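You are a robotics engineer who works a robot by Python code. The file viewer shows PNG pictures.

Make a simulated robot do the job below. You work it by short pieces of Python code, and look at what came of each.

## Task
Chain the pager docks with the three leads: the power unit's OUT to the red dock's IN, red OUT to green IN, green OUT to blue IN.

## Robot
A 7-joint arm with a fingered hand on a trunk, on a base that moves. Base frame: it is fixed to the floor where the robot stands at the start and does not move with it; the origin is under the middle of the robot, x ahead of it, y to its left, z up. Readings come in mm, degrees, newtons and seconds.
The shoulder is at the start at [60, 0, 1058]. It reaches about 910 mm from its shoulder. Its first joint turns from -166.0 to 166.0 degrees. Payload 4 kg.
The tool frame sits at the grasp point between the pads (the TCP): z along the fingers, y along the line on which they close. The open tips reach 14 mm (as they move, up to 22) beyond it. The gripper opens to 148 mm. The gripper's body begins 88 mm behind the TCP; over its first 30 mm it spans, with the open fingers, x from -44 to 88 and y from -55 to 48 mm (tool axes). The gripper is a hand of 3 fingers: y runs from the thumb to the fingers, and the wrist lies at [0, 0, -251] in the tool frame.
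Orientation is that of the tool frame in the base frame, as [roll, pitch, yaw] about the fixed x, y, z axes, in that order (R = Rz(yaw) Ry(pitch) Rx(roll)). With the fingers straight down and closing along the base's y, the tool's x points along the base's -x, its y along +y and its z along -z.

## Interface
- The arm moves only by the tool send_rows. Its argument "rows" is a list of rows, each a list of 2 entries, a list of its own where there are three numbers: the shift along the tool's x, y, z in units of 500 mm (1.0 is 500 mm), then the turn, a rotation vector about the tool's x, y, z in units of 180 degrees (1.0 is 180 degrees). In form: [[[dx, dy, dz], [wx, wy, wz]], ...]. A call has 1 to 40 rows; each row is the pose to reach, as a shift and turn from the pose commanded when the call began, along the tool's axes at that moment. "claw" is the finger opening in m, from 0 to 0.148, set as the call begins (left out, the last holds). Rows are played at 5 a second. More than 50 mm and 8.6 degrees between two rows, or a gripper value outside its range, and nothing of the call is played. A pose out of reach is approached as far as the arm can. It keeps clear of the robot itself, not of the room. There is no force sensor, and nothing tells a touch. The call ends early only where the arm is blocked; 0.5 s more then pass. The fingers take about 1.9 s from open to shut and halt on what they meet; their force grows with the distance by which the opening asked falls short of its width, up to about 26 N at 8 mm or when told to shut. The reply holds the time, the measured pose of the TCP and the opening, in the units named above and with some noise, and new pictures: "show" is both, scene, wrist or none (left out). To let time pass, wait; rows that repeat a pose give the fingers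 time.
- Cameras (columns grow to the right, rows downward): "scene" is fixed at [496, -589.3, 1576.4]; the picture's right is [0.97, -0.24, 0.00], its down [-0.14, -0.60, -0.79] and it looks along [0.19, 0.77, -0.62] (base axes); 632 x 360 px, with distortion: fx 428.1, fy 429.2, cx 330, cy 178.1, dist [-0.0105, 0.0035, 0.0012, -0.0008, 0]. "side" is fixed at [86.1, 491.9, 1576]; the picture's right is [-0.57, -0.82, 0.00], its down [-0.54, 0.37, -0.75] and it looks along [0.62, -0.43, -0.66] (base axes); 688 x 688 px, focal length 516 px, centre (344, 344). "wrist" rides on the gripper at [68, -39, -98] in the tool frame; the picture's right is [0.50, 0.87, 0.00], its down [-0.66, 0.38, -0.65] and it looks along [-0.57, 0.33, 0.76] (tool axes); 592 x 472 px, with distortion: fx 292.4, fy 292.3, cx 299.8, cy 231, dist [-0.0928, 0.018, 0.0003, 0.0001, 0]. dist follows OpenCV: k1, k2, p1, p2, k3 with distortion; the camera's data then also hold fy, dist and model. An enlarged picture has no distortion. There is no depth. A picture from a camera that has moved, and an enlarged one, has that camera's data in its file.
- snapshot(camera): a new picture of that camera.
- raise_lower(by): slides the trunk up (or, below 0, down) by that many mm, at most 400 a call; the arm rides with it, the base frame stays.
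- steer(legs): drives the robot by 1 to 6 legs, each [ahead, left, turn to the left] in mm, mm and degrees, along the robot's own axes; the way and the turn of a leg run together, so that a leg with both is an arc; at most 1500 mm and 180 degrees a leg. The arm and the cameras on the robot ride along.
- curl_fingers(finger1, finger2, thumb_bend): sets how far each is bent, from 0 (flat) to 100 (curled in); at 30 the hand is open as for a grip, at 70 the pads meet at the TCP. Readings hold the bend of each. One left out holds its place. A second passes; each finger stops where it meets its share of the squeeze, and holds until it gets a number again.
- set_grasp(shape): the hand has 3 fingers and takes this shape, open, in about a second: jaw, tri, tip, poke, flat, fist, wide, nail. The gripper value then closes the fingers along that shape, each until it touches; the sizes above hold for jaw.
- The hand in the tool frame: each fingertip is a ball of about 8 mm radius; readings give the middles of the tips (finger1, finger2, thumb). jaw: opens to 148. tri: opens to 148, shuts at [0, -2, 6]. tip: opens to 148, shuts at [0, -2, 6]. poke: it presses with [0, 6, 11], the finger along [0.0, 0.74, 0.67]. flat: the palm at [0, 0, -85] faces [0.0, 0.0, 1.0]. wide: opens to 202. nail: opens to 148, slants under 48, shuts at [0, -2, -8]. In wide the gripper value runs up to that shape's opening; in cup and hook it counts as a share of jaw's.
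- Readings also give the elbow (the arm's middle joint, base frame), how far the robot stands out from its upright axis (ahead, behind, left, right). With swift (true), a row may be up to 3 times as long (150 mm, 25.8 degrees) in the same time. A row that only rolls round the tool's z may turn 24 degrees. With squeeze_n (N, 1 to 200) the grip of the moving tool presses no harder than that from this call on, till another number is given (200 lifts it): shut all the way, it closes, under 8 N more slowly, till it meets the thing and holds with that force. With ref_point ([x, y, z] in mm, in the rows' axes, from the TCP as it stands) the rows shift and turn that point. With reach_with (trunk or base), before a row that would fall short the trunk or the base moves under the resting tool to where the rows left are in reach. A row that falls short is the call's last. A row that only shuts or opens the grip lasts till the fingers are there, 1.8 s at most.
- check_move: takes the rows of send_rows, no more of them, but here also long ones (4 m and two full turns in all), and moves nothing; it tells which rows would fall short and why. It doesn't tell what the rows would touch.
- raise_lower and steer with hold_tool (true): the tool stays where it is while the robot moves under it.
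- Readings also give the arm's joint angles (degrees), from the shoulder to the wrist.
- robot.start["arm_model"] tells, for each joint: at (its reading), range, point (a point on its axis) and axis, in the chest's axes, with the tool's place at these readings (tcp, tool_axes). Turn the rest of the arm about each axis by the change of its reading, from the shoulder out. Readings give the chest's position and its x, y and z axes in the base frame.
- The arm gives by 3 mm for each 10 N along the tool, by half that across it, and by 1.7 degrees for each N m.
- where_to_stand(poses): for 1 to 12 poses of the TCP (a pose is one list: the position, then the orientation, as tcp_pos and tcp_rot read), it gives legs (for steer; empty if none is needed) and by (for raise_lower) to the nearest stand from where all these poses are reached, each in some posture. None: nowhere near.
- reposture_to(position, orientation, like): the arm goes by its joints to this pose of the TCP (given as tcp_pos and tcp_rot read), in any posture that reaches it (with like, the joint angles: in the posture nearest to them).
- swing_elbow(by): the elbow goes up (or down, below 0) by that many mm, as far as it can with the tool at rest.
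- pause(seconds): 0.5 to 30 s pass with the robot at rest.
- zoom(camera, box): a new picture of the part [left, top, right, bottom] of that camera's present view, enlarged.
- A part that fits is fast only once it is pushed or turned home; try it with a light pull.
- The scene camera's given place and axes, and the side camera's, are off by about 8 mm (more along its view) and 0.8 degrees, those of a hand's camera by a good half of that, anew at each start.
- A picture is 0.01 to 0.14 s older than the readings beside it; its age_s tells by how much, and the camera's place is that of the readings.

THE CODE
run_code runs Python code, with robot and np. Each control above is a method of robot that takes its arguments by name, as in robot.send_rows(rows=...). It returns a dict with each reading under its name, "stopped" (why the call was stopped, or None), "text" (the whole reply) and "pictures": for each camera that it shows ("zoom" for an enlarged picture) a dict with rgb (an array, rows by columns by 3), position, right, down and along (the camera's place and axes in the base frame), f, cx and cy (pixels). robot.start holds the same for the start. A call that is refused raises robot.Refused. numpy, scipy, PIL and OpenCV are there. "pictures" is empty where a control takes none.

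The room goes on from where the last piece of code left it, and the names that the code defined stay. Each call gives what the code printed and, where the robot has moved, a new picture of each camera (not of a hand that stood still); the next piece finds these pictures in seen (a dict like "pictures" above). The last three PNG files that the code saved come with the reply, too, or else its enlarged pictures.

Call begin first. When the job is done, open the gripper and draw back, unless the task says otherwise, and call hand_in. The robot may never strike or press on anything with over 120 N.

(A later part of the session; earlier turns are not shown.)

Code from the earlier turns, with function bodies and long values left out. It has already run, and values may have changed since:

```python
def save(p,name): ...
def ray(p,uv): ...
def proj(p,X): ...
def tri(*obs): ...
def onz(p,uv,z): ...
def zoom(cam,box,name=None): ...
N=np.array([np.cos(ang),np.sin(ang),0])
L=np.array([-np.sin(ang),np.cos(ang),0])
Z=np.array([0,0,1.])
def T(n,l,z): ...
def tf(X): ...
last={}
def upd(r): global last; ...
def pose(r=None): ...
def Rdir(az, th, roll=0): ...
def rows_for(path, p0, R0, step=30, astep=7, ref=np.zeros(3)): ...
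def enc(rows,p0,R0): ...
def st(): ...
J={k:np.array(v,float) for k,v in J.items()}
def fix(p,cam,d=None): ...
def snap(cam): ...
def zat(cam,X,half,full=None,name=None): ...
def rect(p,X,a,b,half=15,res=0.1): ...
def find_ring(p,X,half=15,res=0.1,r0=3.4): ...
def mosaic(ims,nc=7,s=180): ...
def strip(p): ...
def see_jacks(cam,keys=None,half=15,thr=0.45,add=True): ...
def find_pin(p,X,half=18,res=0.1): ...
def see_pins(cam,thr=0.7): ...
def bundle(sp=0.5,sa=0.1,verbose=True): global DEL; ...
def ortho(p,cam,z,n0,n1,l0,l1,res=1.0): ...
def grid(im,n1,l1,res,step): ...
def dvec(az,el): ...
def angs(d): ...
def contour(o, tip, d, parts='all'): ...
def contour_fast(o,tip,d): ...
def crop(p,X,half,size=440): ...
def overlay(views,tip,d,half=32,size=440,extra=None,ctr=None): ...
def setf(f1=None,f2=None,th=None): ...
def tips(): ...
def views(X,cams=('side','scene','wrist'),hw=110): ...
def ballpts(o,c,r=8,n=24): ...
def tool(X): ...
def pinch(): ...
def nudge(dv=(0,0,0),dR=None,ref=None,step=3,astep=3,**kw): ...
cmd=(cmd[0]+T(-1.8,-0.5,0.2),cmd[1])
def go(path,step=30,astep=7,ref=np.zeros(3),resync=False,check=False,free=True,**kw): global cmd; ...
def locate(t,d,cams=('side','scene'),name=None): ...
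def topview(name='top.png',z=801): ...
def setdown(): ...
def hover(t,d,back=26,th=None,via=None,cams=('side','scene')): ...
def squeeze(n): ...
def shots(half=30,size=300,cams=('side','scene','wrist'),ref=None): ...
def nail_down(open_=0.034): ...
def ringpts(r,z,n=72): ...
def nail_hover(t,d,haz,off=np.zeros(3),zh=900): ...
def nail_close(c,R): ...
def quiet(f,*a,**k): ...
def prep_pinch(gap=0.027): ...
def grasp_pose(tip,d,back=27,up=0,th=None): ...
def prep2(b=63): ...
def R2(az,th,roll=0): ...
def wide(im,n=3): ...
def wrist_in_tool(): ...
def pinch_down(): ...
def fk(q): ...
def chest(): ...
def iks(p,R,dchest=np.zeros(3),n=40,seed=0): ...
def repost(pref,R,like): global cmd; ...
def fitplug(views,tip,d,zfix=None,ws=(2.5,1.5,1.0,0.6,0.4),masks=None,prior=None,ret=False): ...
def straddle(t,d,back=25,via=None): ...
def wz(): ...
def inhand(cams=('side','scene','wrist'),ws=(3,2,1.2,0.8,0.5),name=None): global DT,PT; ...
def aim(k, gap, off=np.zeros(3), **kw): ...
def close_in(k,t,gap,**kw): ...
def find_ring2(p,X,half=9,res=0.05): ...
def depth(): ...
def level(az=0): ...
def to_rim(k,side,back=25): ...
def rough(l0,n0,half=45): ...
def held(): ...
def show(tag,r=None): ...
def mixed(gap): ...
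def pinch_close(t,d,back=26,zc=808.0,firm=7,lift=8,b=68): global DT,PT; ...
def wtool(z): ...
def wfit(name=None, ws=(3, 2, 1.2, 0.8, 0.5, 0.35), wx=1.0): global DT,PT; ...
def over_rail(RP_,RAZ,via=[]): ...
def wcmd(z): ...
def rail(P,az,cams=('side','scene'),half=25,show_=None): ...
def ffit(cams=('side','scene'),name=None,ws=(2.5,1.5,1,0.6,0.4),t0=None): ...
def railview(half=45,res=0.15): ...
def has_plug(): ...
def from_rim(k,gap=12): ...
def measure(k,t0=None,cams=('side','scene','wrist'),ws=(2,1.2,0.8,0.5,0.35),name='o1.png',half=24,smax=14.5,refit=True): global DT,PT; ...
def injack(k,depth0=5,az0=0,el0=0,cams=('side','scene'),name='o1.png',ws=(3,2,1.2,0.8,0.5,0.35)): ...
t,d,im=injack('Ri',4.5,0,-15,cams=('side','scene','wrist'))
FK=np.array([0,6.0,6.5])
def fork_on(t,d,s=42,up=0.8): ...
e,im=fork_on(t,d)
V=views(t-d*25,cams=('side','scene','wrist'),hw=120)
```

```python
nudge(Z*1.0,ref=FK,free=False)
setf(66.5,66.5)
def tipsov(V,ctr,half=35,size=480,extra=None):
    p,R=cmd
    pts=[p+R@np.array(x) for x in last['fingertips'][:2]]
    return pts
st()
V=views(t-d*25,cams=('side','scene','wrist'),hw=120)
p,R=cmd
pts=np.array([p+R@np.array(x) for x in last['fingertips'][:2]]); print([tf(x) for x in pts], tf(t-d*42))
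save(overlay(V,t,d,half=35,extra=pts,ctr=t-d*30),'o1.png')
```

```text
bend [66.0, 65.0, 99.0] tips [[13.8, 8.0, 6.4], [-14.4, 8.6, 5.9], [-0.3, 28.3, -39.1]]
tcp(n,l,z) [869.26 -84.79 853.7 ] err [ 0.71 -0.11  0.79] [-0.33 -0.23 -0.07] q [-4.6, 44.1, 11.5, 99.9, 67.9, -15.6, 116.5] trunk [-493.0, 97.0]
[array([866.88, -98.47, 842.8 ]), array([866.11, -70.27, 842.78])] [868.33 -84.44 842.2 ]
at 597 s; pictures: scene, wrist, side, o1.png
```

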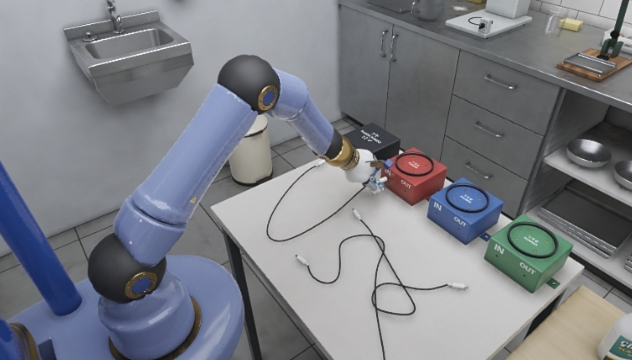

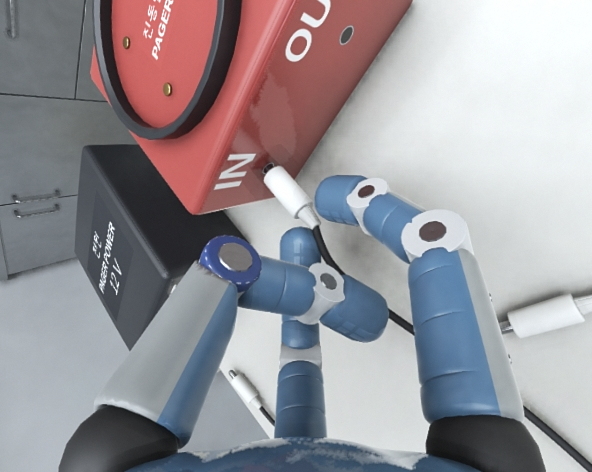

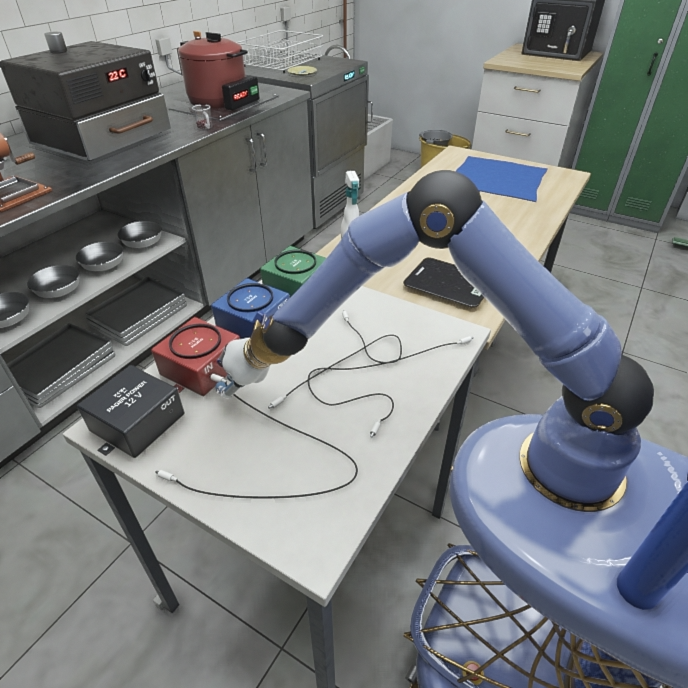

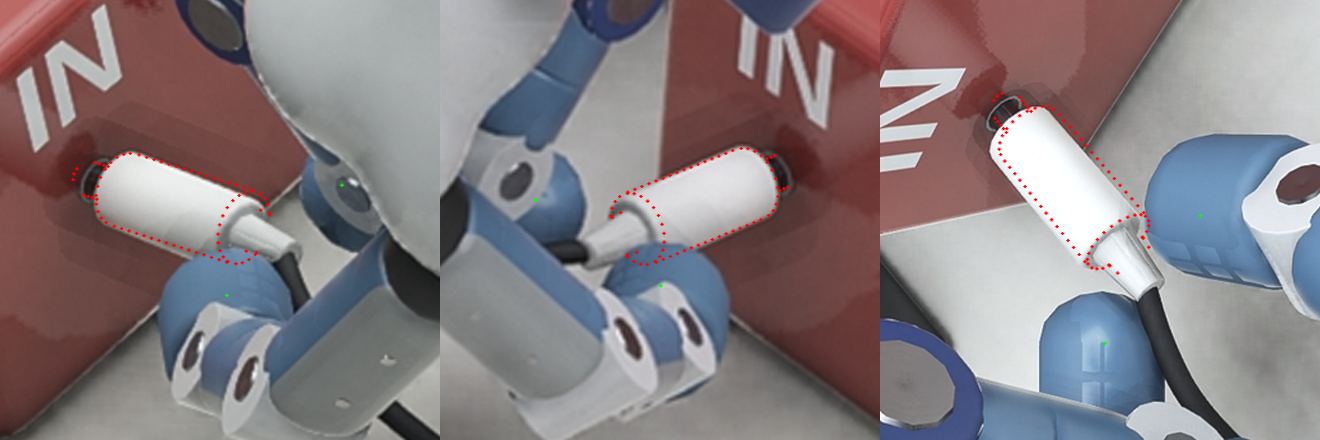

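```python
nudge(Z*1.0-N*0.3,ref=FK,free=False)
setf(68,68)
def look(t,d,half=35,name='o1.png',s=30):
    V=views(t-d*25,cams=('side','scene','wrist'),hw=120)
    p,R=cmd
    pts=np.array([p+R@np.array(x) for x in last['fingertips'][:2]]); print('tips',[tf(x) for x in pts])
    im=overlay(V,t,d,half=half,extra=pts,ctr=t-d*s)
    if name: save(im,name)
    return im
st()
im=look(t,d)
```

```text
bend [68.0, 68.0, 100.0] tips [[9.8, 6.6, 5.8], [-10.0, 6.3, 6.0], [-0.3, 28.3, -39.1]]
tcp(n,l,z) [868.91 -84.85 855.3 ] err [ 0.65 -0.17  1.39] [-0.33 -0.33 -0.07] q [-4.7, 44.0, 11.3, 99.8, 68.2, -15.5, 116.3] trunk [-493.0, 97.0]
tips [array([867.22, -94.47, 845.18]), array([867.59, -74.67, 845.24])]
at 600 s; pictures: scene, wrist, side, o1.png
```

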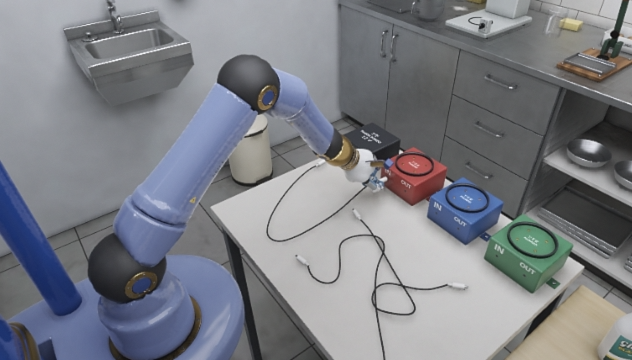

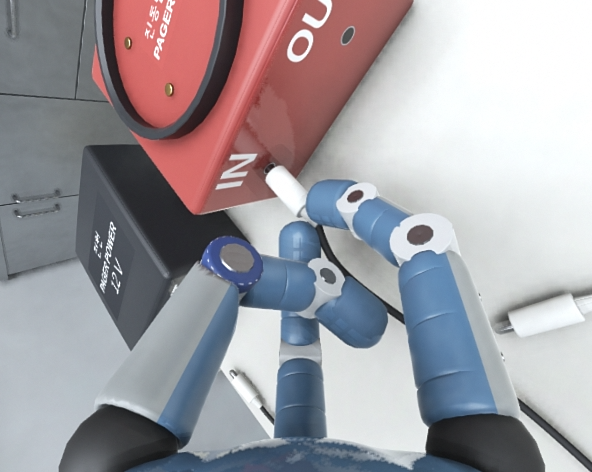

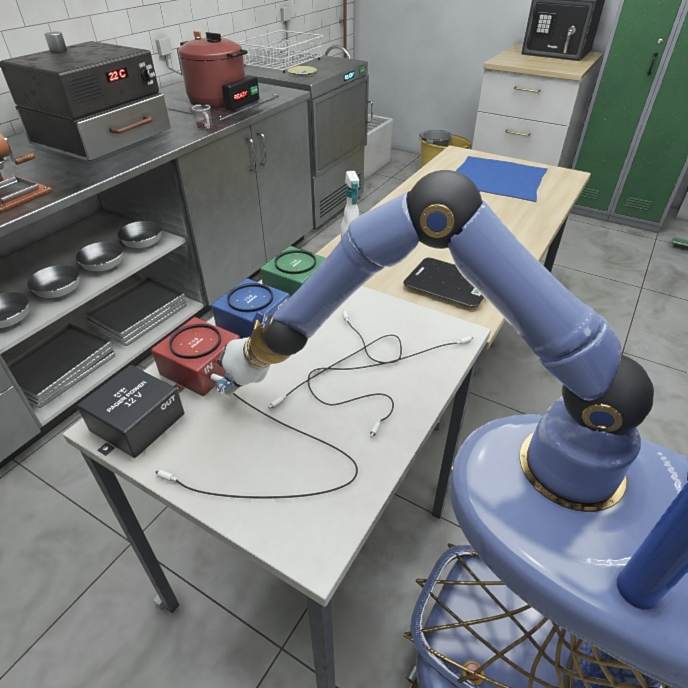

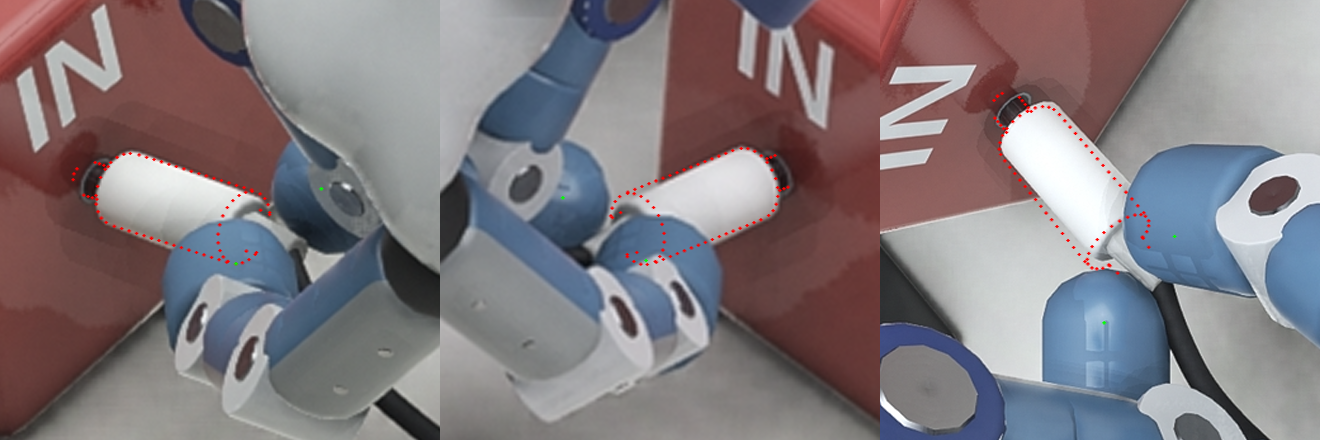

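```python
r=upd(robot.curl_fingers(finger1=66.5,finger2=66.5)); print(r['bend'])
nudge(-Z*2.7+N*0.3,ref=FK,free=False,squeeze_n=8)
setf(68.5,68.5)
st()
im=look(t,d)
```

```text
[66.0, 66.0, 100.0]
bend [68.0, 67.0, 100.0] tips [[10.1, 6.2, 5.9], [-10.7, 6.1, 6.2], [-0.2, 26.5, -43.1]]
tcp(n,l,z) [869.04 -84.8  851.6 ] err [ 0.49 -0.12  0.39] [-0.33 -0.23 -0.07] q [-4.5, 44.3, 11.6, 99.8, 67.5, -15.7, 116.9] trunk [-493.0, 97.0]
tips [array([867.89, -94.77, 842.67]), array([868.17, -73.97, 842.53])]
at 604 s; pictures: scene, wrist, side, o1.png
```

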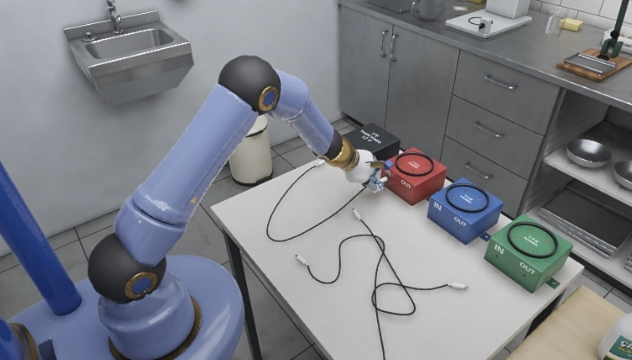

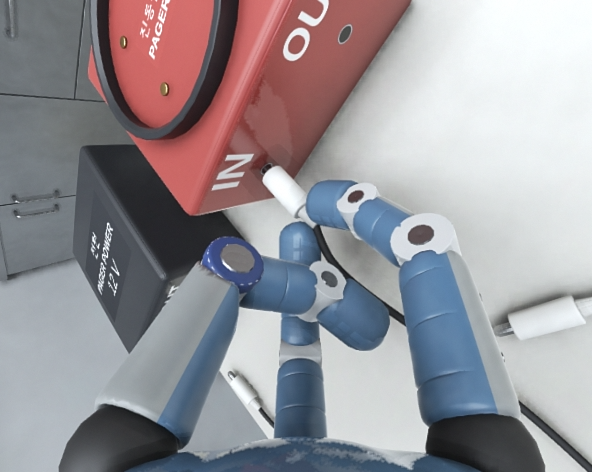

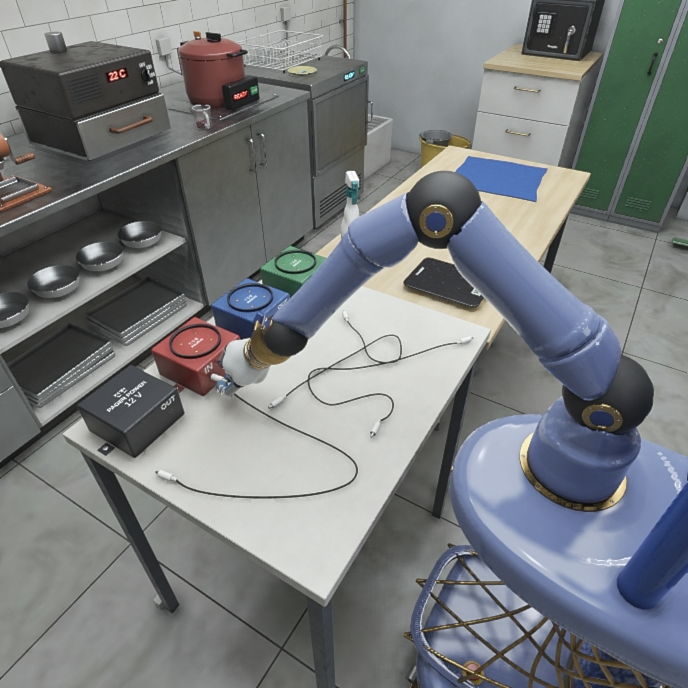

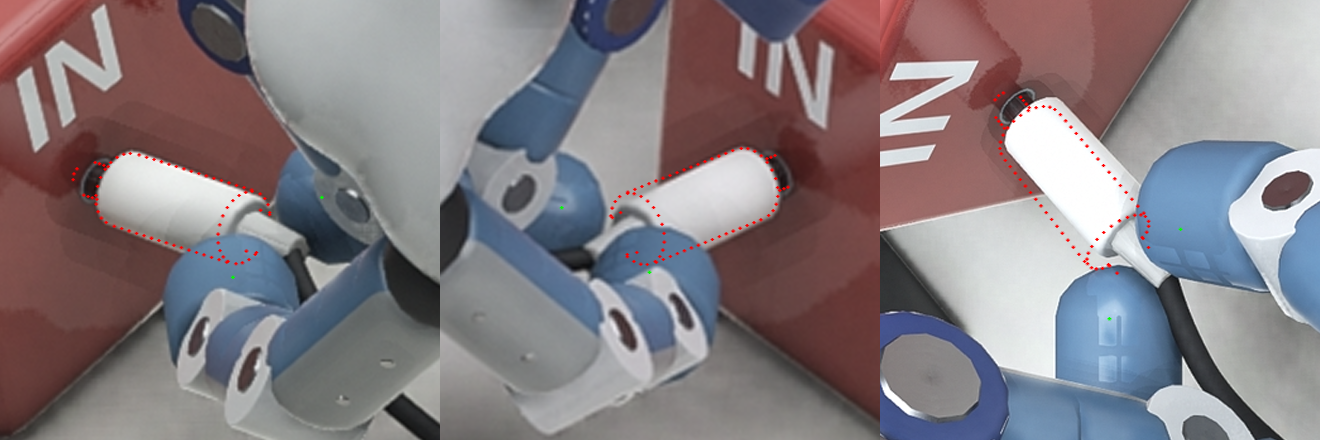

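```python
nudge(-Z*5.0+L*1.0+N*1.5,ref=FK,free=False,step=1.2)
upd(robot.pause(seconds=0.5)); st(); print(last['bend'])
t,d,im=injack('Ri',4.5,0.5,-1.5,name=None)
im=look(t,d)
```

```text
tcp(n,l,z) [869.18 -82.02 846.9 ] err [-0.87  1.66  0.69] [-0.33 -0.33 -0.07] q [-4.1, 45.1, 12.2, 99.5, 66.3, -16.2, 117.7] trunk [-493.0, 97.0]
[68.0, 69.0, 100.0]
Ri depth 3.70 az,el [3.5 2.4] axis at the face [-0.   -0.02  0.05]
tips [array([868.13, -95.47, 838.02]), array([869.52, -74.87, 837.39])]
at 606 s; pictures: scene, wrist, side, o1.png
```

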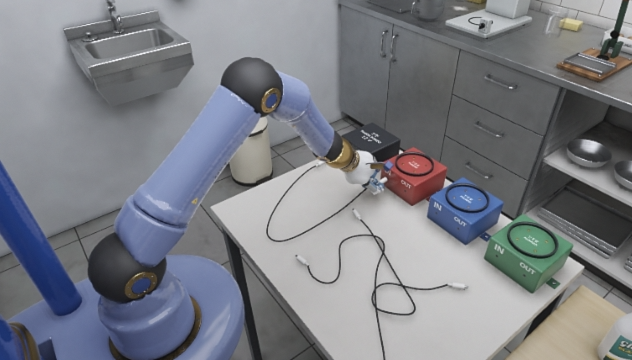

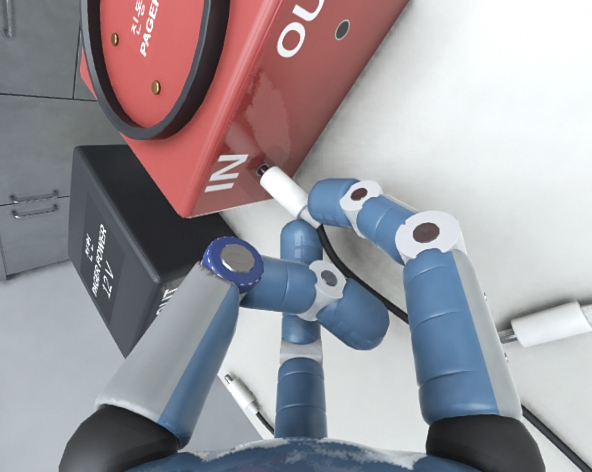

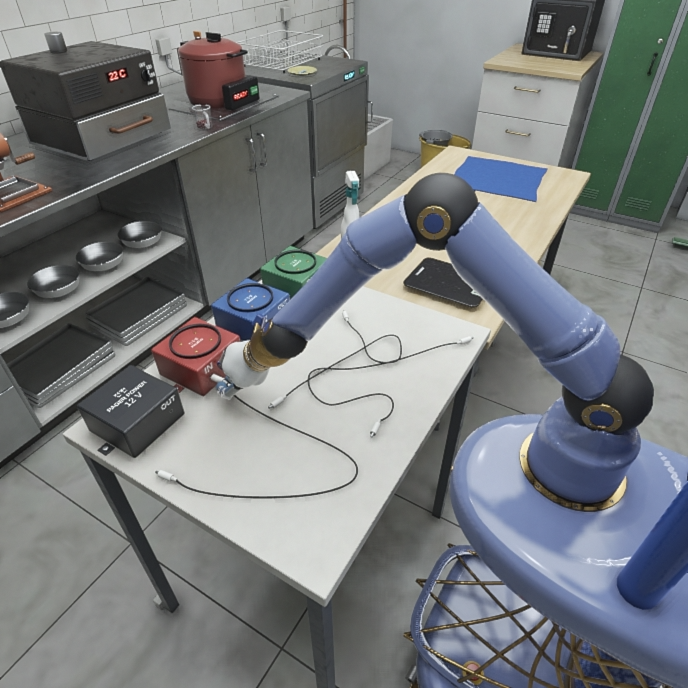

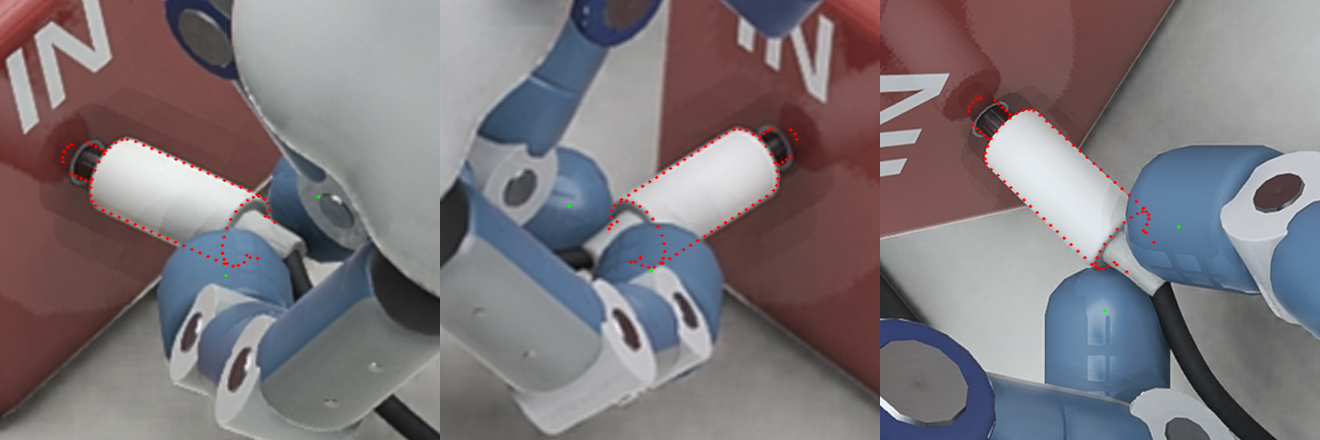

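```python
r=upd(robot.curl_fingers(finger1=66.7,finger2=66.7)); print(r['bend'],r['fingertips'])
t,d,im0=injack('Ri',3.7,3.5,2.4,name=None)
p=t-d*42; print('relief',tf(p),'FK now',tf(cmd[0]+cmd[1]@FK))
go([(p-Z*0.2,cmd[1])],ref=FK,step=1.5,free=False,squeeze_n=10)
setf(68.7,68.7)
st()
t,d,im=injack('Ri',3.7,*angs(d),name=None)
im=look(t,d)
```

```text
[66.0, 66.0, 100.0] [[12.3, 6.9, 5.9], [-13.2, 9.1, 6.5], [0.3, 26.0, -43.0]]
Ri depth 3.65 az,el [3.2 4. ] axis at the face [-0.   -0.04  0.03]
relief [867.98 -85.44 834.2 ] FK now [869.94 -83.67 837.37]
bend [68.0, 67.0, 100.0] tips [[10.3, 5.8, 5.9], [-11.0, 7.1, 5.7], [0.2, 27.2, -40.7]]
tcp(n,l,z) [867.37 -85.59 844.  ] err [-0.72 -0.15  1.16] [-0.33 -0.23 -0.07] q [-3.4, 45.4, 13.0, 99.9, 64.5, -16.8, 119.1] trunk [-493.0, 97.0]
Ri depth 3.55 az,el [3.5 5. ] axis at the face [-0.   -0.02  0.03]
tips [array([867.72, -95.74, 834.57]), array([866.63, -74.44, 833.86])]
at 610 s; pictures: scene, wrist, side, o1.png
```

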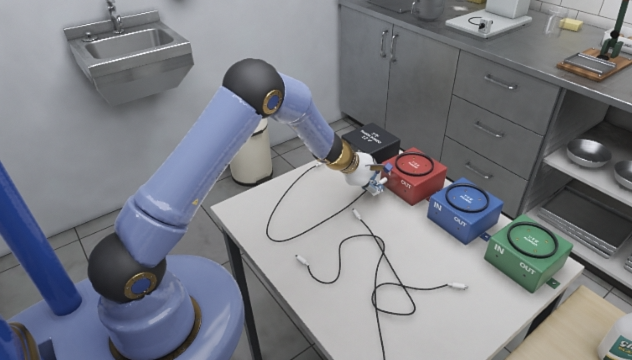

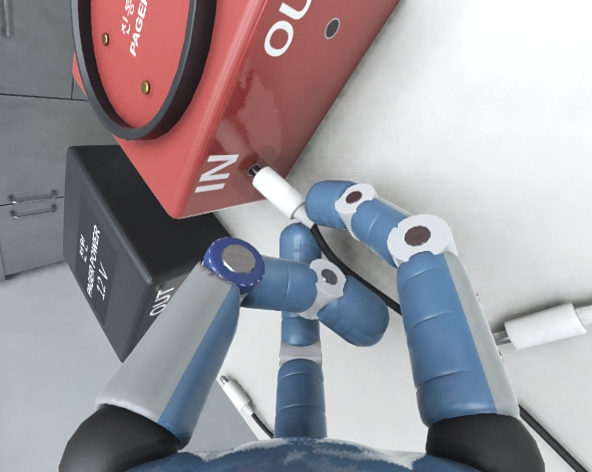

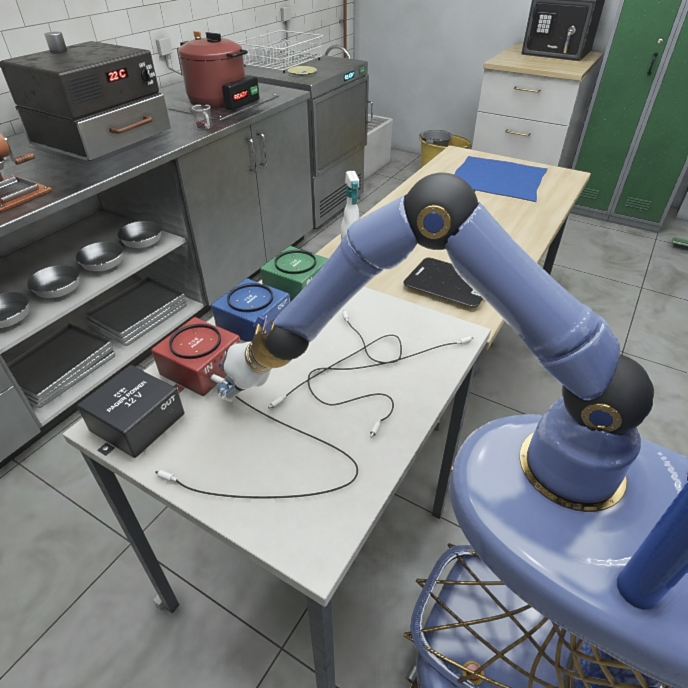

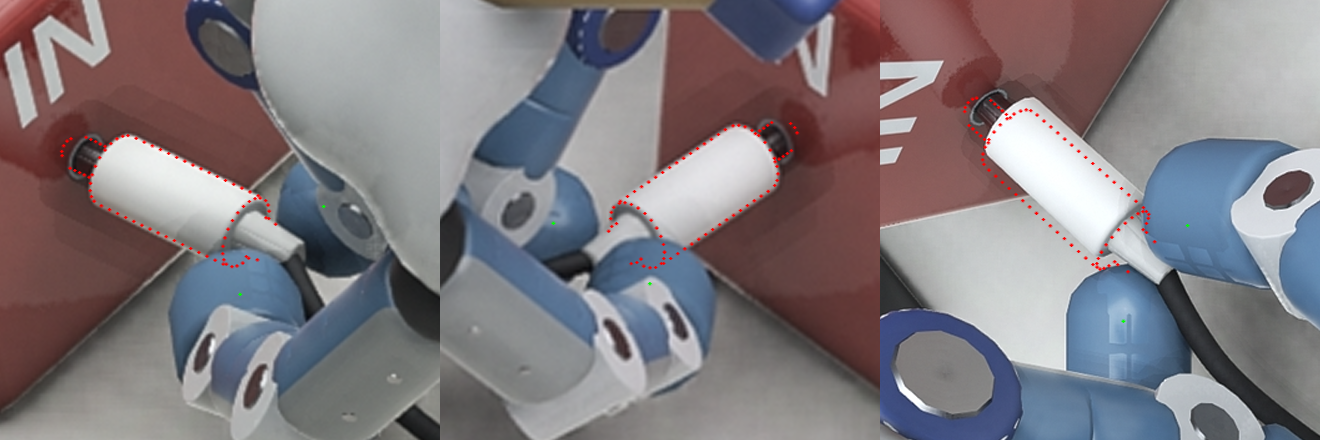

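```python
nudge(Z*3.0+L*2.2+N*0.8,ref=FK,free=False,step=1.2)
t,d,im0=injack('Ri',3.7,0,0,name=None); st()
im0=look(t,d,name=None)
nudge(N*4.0,ref=FK,free=False,step=1.4)
t,d,im=injack('Ri',6,*angs(d),name=None); st(); print(last['bend'])
im=look(t,d,name=None)
save(np.vstack([im0,im]),'o1.png')
```

```text
Ri depth 3.55 az,el [0.5 2. ] axis at the face [0.   0.04 0.06]
tcp(n,l,z) [869.88 -82.66 846.5 ] err [0.99 0.59 0.66] [-0.33 -0.23 -0.07] q [-4.0, 45.1, 12.4, 99.7, 65.9, -16.5, 118.1] trunk [-493.0, 97.0]
tips [array([869.68, -93.74, 836.73]), array([868.08, -72.54, 837.04])]
Ri depth 3.60 az,el [1.  1.5] axis at the face [0.   0.05 0.12]
tcp(n,l,z) [871.11 -83.1  847.7 ] err [-1.78  0.15  1.86] [-0.23 -0.23 -0.07] q [-4.5, 45.3, 11.8, 98.9, 67.2, -15.9, 116.9] trunk [-493.0, 97.0]
[68.0, 68.0, 100.0]
tips [array([872.2 , -93.94, 838.08]), array([872.08, -72.54, 837.04])]
at 612 s; pictures: scene, wrist, side, o1.png
```

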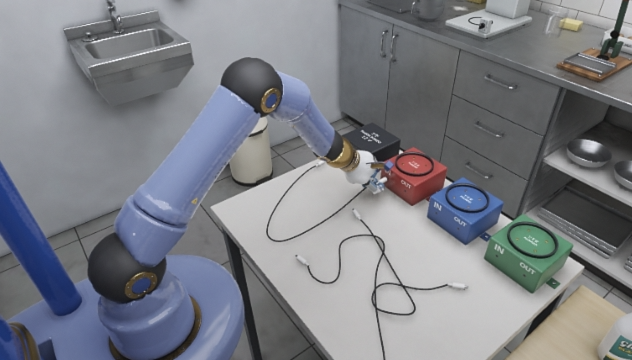

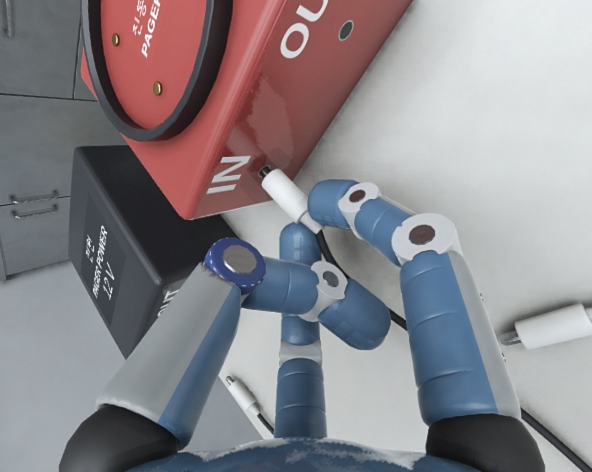

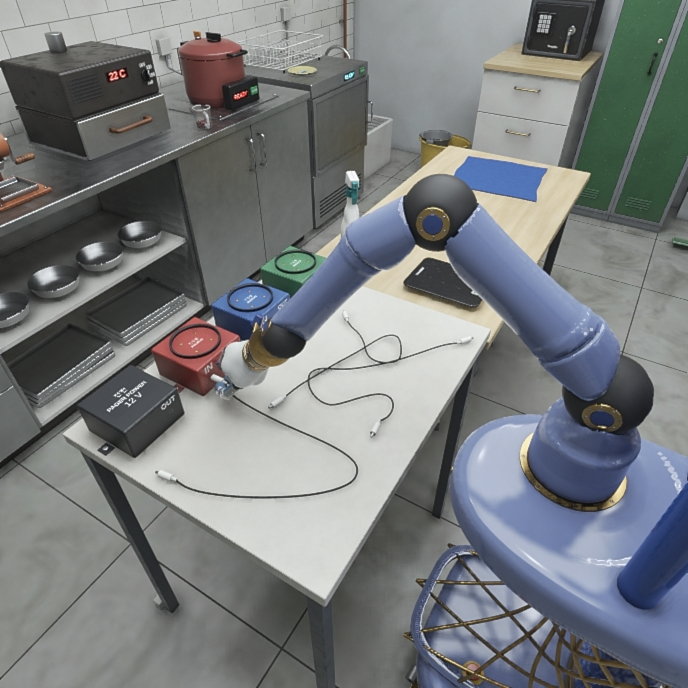

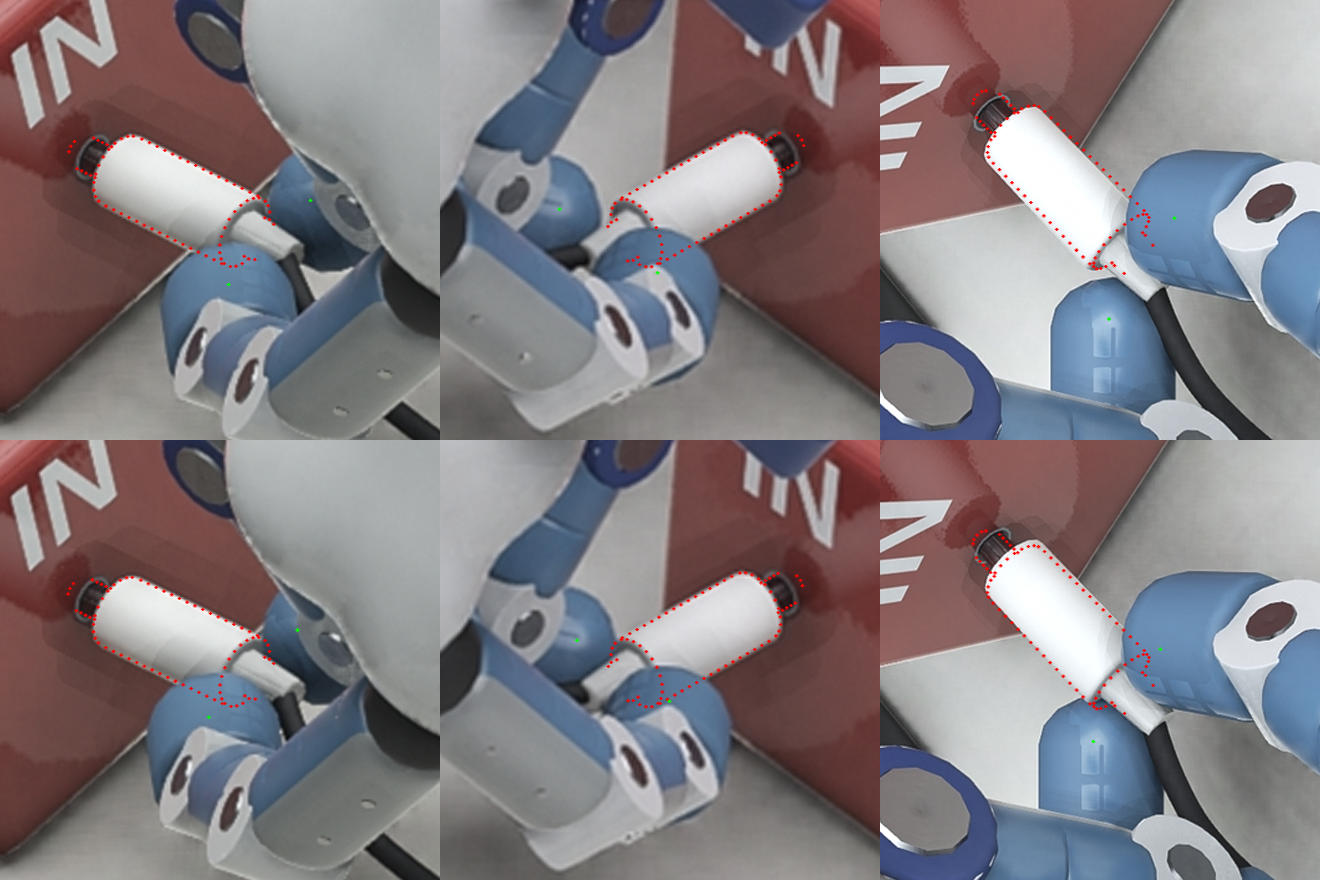

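```python
nudge(N*3.0-Z*0.8,ref=FK,free=False,step=1.5,squeeze_n=14)
t,d,im=injack('Ri',5,*angs(d),name=None); st(); print(last['bend'])
im=look(t,d)
```

```text
Ri depth 3.79 az,el [1.3 3.4] axis at the face [-0.   -0.03  0.04]
tcp(n,l,z) [874.11 -83.99 845.  ] err [-1.79 -0.75 -0.04] [-0.33 -0.13  0.03] q [-4.7, 45.7, 11.3, 98.3, 68.0, -15.5, 116.2] trunk [-493.0, 97.0]
[68.0, 68.0, 100.0]
tips [array([874.51, -94.14, 836.26]), array([874.75, -73.14, 835.41])]
at 613 s; pictures: scene, wrist, side, o1.png
```

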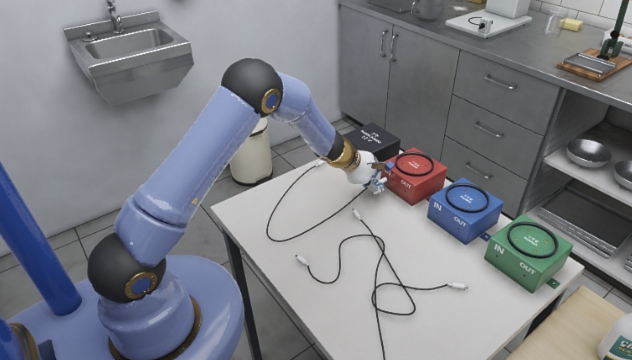

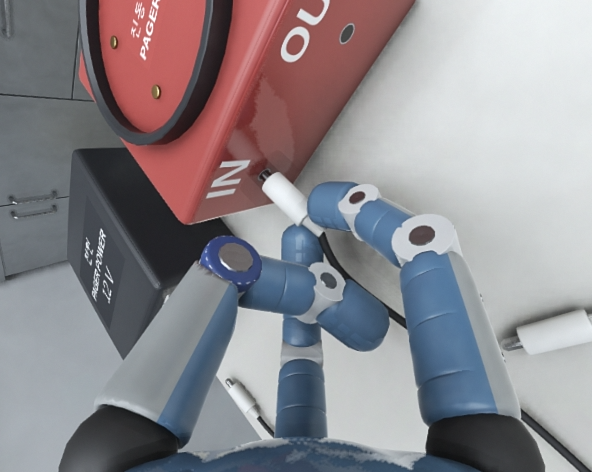

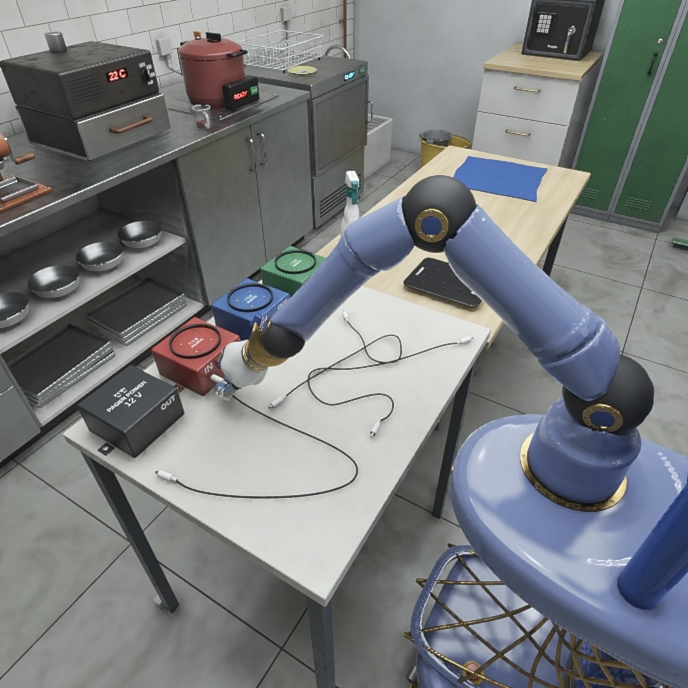

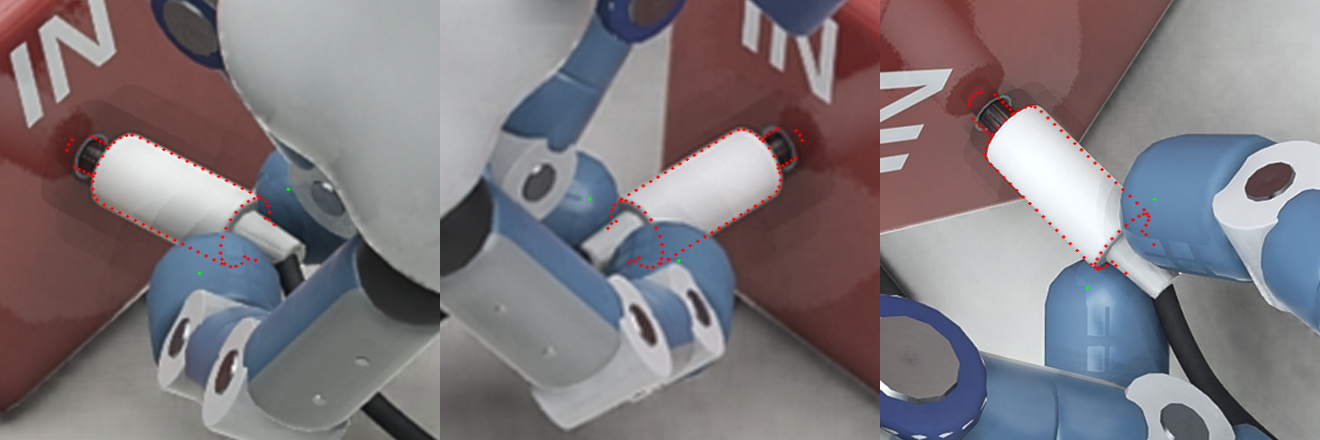

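```python
def avg(n=8):
    E=[];F=[]
    for i in range(n):
        r=robot.snapshot(camera='wrist') if False else robot.pause(seconds=0.5)
        upd(r); p,R=pose(); E.append(tf(p-cmd[0])); F.append(last['fingertips'][:2])
    E=np.mean(E,0); F=np.mean(F,0); print('mean err',np.round(E,2),'tips',np.round(F,1).tolist(),'apart %.1f'%(F[0,0]-F[1,0]))
    return E,F
r=robot.snapshot(camera='wrist'); print(r.keys())
E,F=avg(3)
nudge(Z*1.3+L*0.6,ref=FK,free=False,step=1.5,squeeze_n=24)
nudge(N*2.5,ref=FK,free=False,step=1.3)
t,d,im=injack('Ri',4.5,*angs(d),name=None); st(); print(last['bend'])
E,F=avg(2)
im=look(t,d)
```

```text
dict_keys(['stopped', 'text', 'taken', 'pictures'])
mean err [-1.67 -0.73 -0.04] tips [[10.9, 6.9, 5.6], [-10.1, 7.3, 6.4]] apart 21.0
Ri depth 3.61 az,el [-0.2 11.1] axis at the face [ 0.    0.04 -0.23]
tcp(n,l,z) [879.1  -83.59 847.7 ] err [ 0.71 -0.94  1.36] [-0.33 -0.23 -0.17] q [-5.4, 46.1, 10.5, 97.1, 69.8, -15.0, 114.7] trunk [-493.0, 97.0]
[66.0, 66.0, 100.0]
mean err [-0.27 -0.07  0.06] tips [[10.5, 4.8, 5.6], [-11.2, 4.2, 5.2]] apart 21.6
tips [array([878.71, -91.64, 840.3 ]), array([879.69, -72.65, 841.18])]
at 617 s; pictures: scene, wrist, side, o1.png
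```

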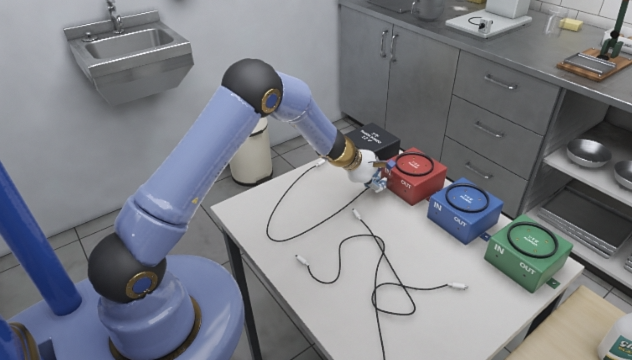

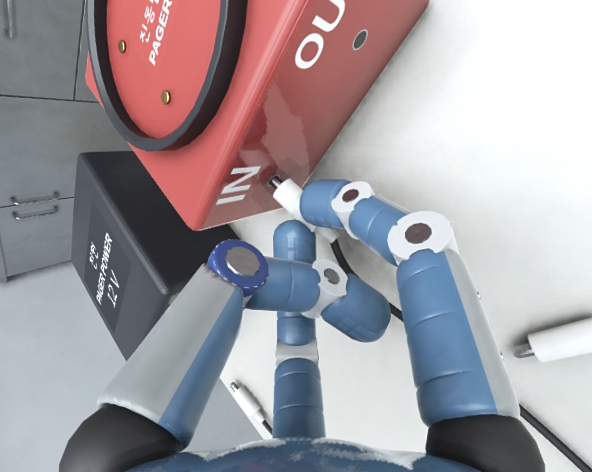

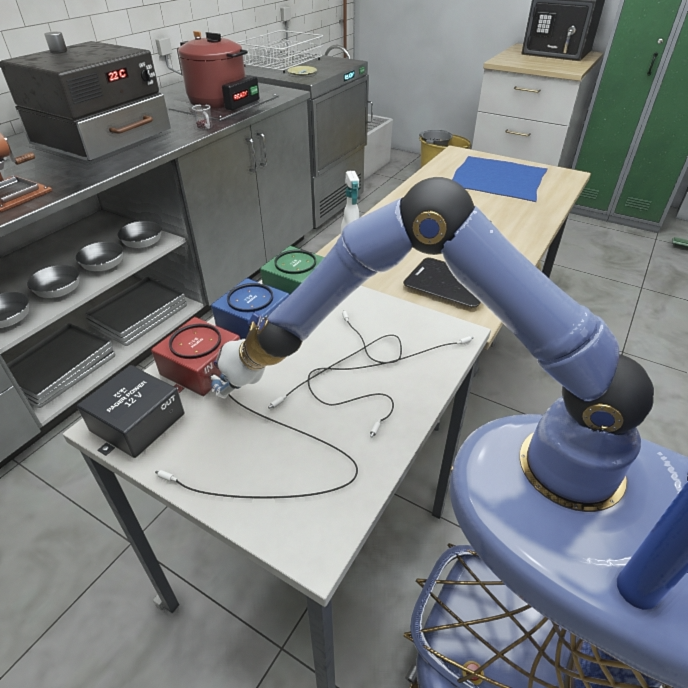

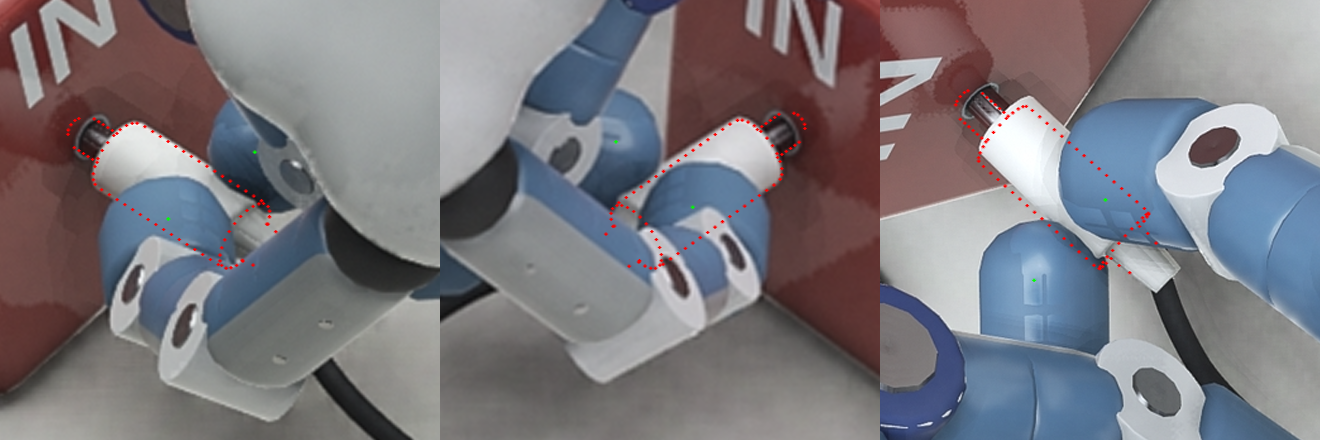

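```python
setf(62,62); squeeze(5)
t,d,im=injack('Ri',3.6,0,8,name=None); st()
z=zat('wrist',J['Ro'],50); print(z['rgb'].shape)
import cv2
a=crop(z,J['Ro'],8,440)['rgb']
g=(255*(a/255.)**0.5).astype(np.uint8)
z2=zat('wrist',J['Ri'],50); b=crop(z2,J['Ri'],10,440)['rgb']
save(np.vstack([look(t,d,name=None),np.hstack([a,g,b])]),'o1.png')
```

```text
bend [62.0, 62.0, 100.0] tips [[20.1, 12.1, 4.8], [-20.0, 10.7, 5.9], [0.2, 27.9, -38.4]]
Ri depth 3.33 az,el [-0.7  8.8] axis at the face [ 0.    0.03 -0.15]
tcp(n,l,z) [878.62 -82.72 845.7 ] err [ 0.22 -0.07 -0.64] [-0.33 -0.23 -0.17] q [-5.4, 46.1, 10.5, 97.1, 69.7, -15.0, 114.7] trunk [-493.0, 97.0]
(476, 592, 3)
tips [array([ 873.82, -102.94,  834.96]), array([874.4 , -62.64, 834.81])]
at 619 s; pictures: scene, wrist, side, o1.png
```

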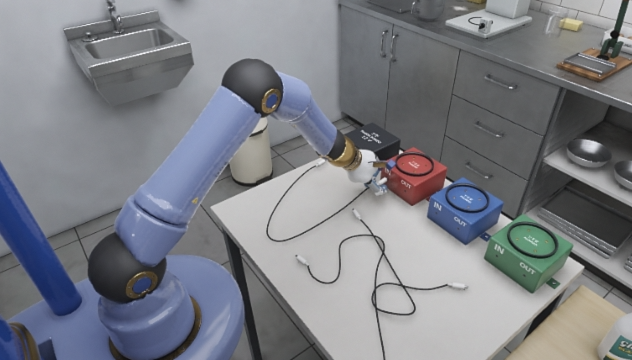

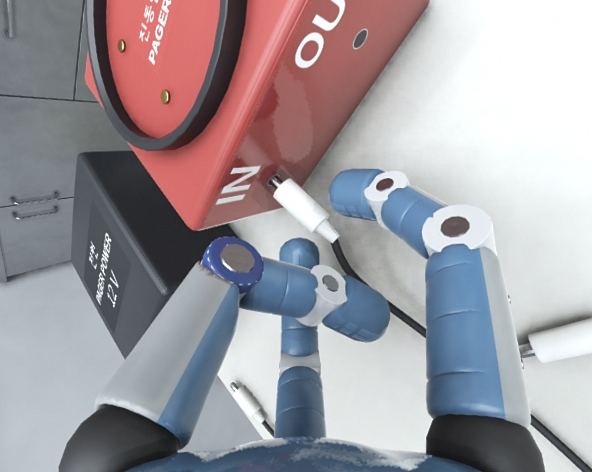

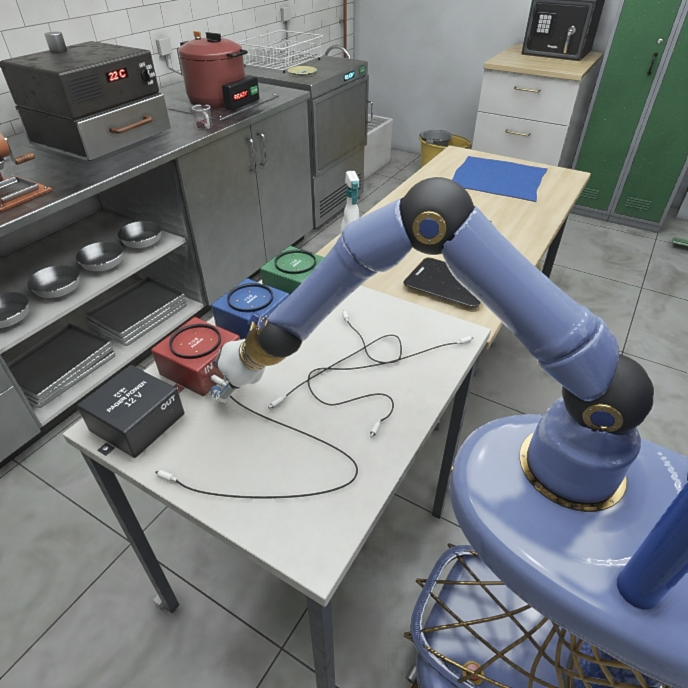

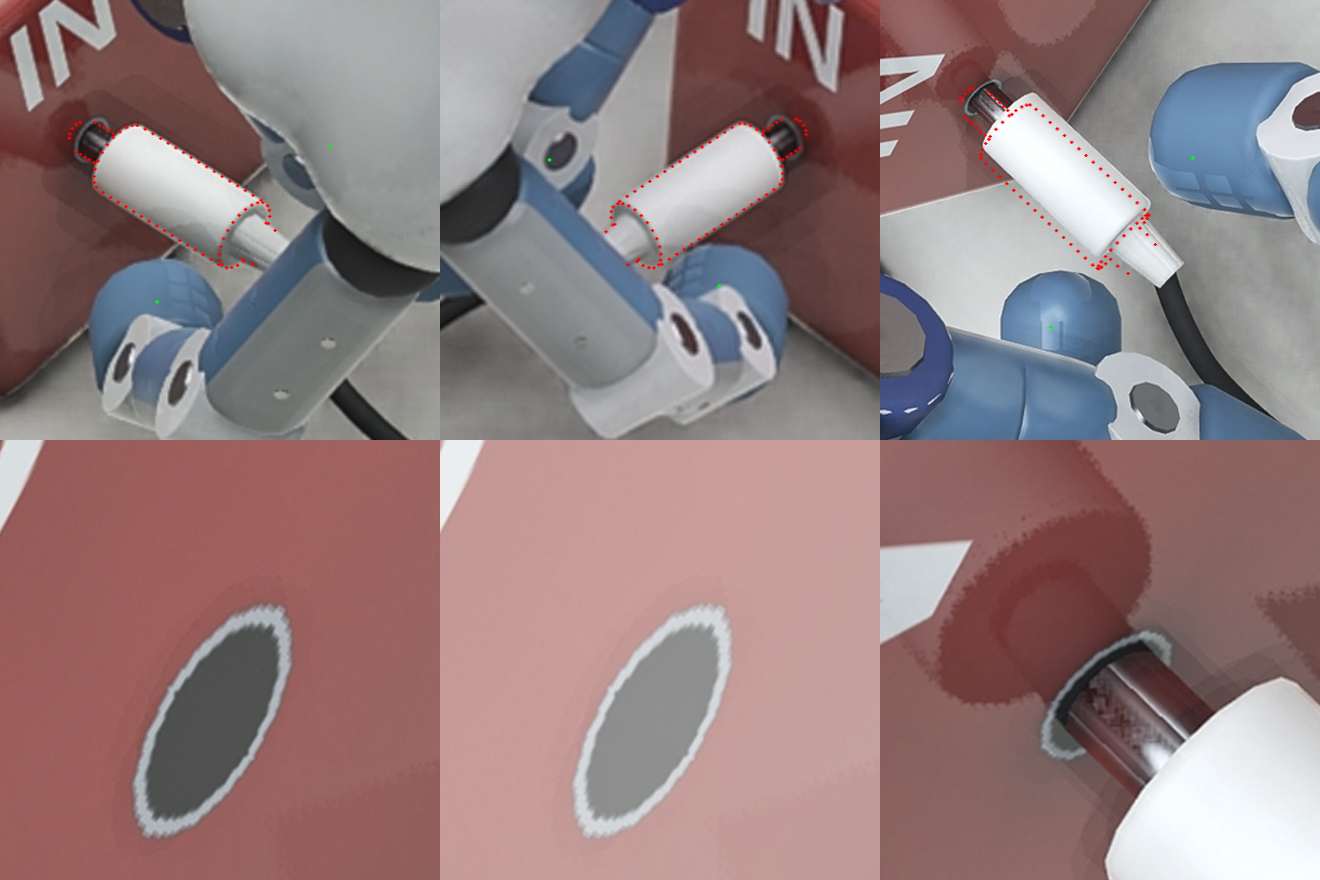

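```python
p=cmd[0]+cmd[1]@FK
path=[(p+Z*20-N*2,cmd[1]),(p+Z*45-N*25,cmd[1]),(p+Z*45-N*35,R2(0,65))]
print(go(path,ref=FK,check=True))
go(path[:1],ref=FK,step=5); go(path[1:],ref=FK,step=10,astep=4); st()
setf(48,48); setf(th=60); setf(62,62)
t,d,im=injack('Ri',3.3,0,8.8,name='o1.png')
for k in J:
    print(k,[np.round(q,0) for q in []])
```

```text
every row is in reach
fingertips at the last pose, as now bent (base frame): [[809.0, 248.0, 879.0], [793.0, 285.0, 878.0], [757.0, 247.0, 881.0]]
tcp(n,l,z) [839.04 -82.61 890.9 ] err [-0.67  0.02  0.16] [-0.14  0.07  0.07] q [4.1, 43.9, 23.9, 118.6, 24.1, -50.9, 154.2] trunk [-493.0, 97.0]
bend [57.0, 57.0, 99.0] tips [[28.0, 15.3, 6.9], [-27.8, 16.3, 6.0], [0.1, 27.7, -38.8]]
bend [50.0, 50.0, 90.0] tips [[38.6, 23.0, 6.2], [-38.9, 23.2, 6.8], [0.0, 16.9, -19.1]]
bend [55.0, 55.0, 78.0] tips [[30.5, 18.2, 7.6], [-30.4, 17.3, 6.8], [0.4, 9.0, -15.1]]
Ri depth 3.30 az,el [-0.7  9. ] axis at the face [ 0.    0.01 -0.11]
Po []
Ri []
Ro []
Bi []
Bo []
Gi []
Go []
at 626 s; pictures: scene, wrist, side, o1.png
```

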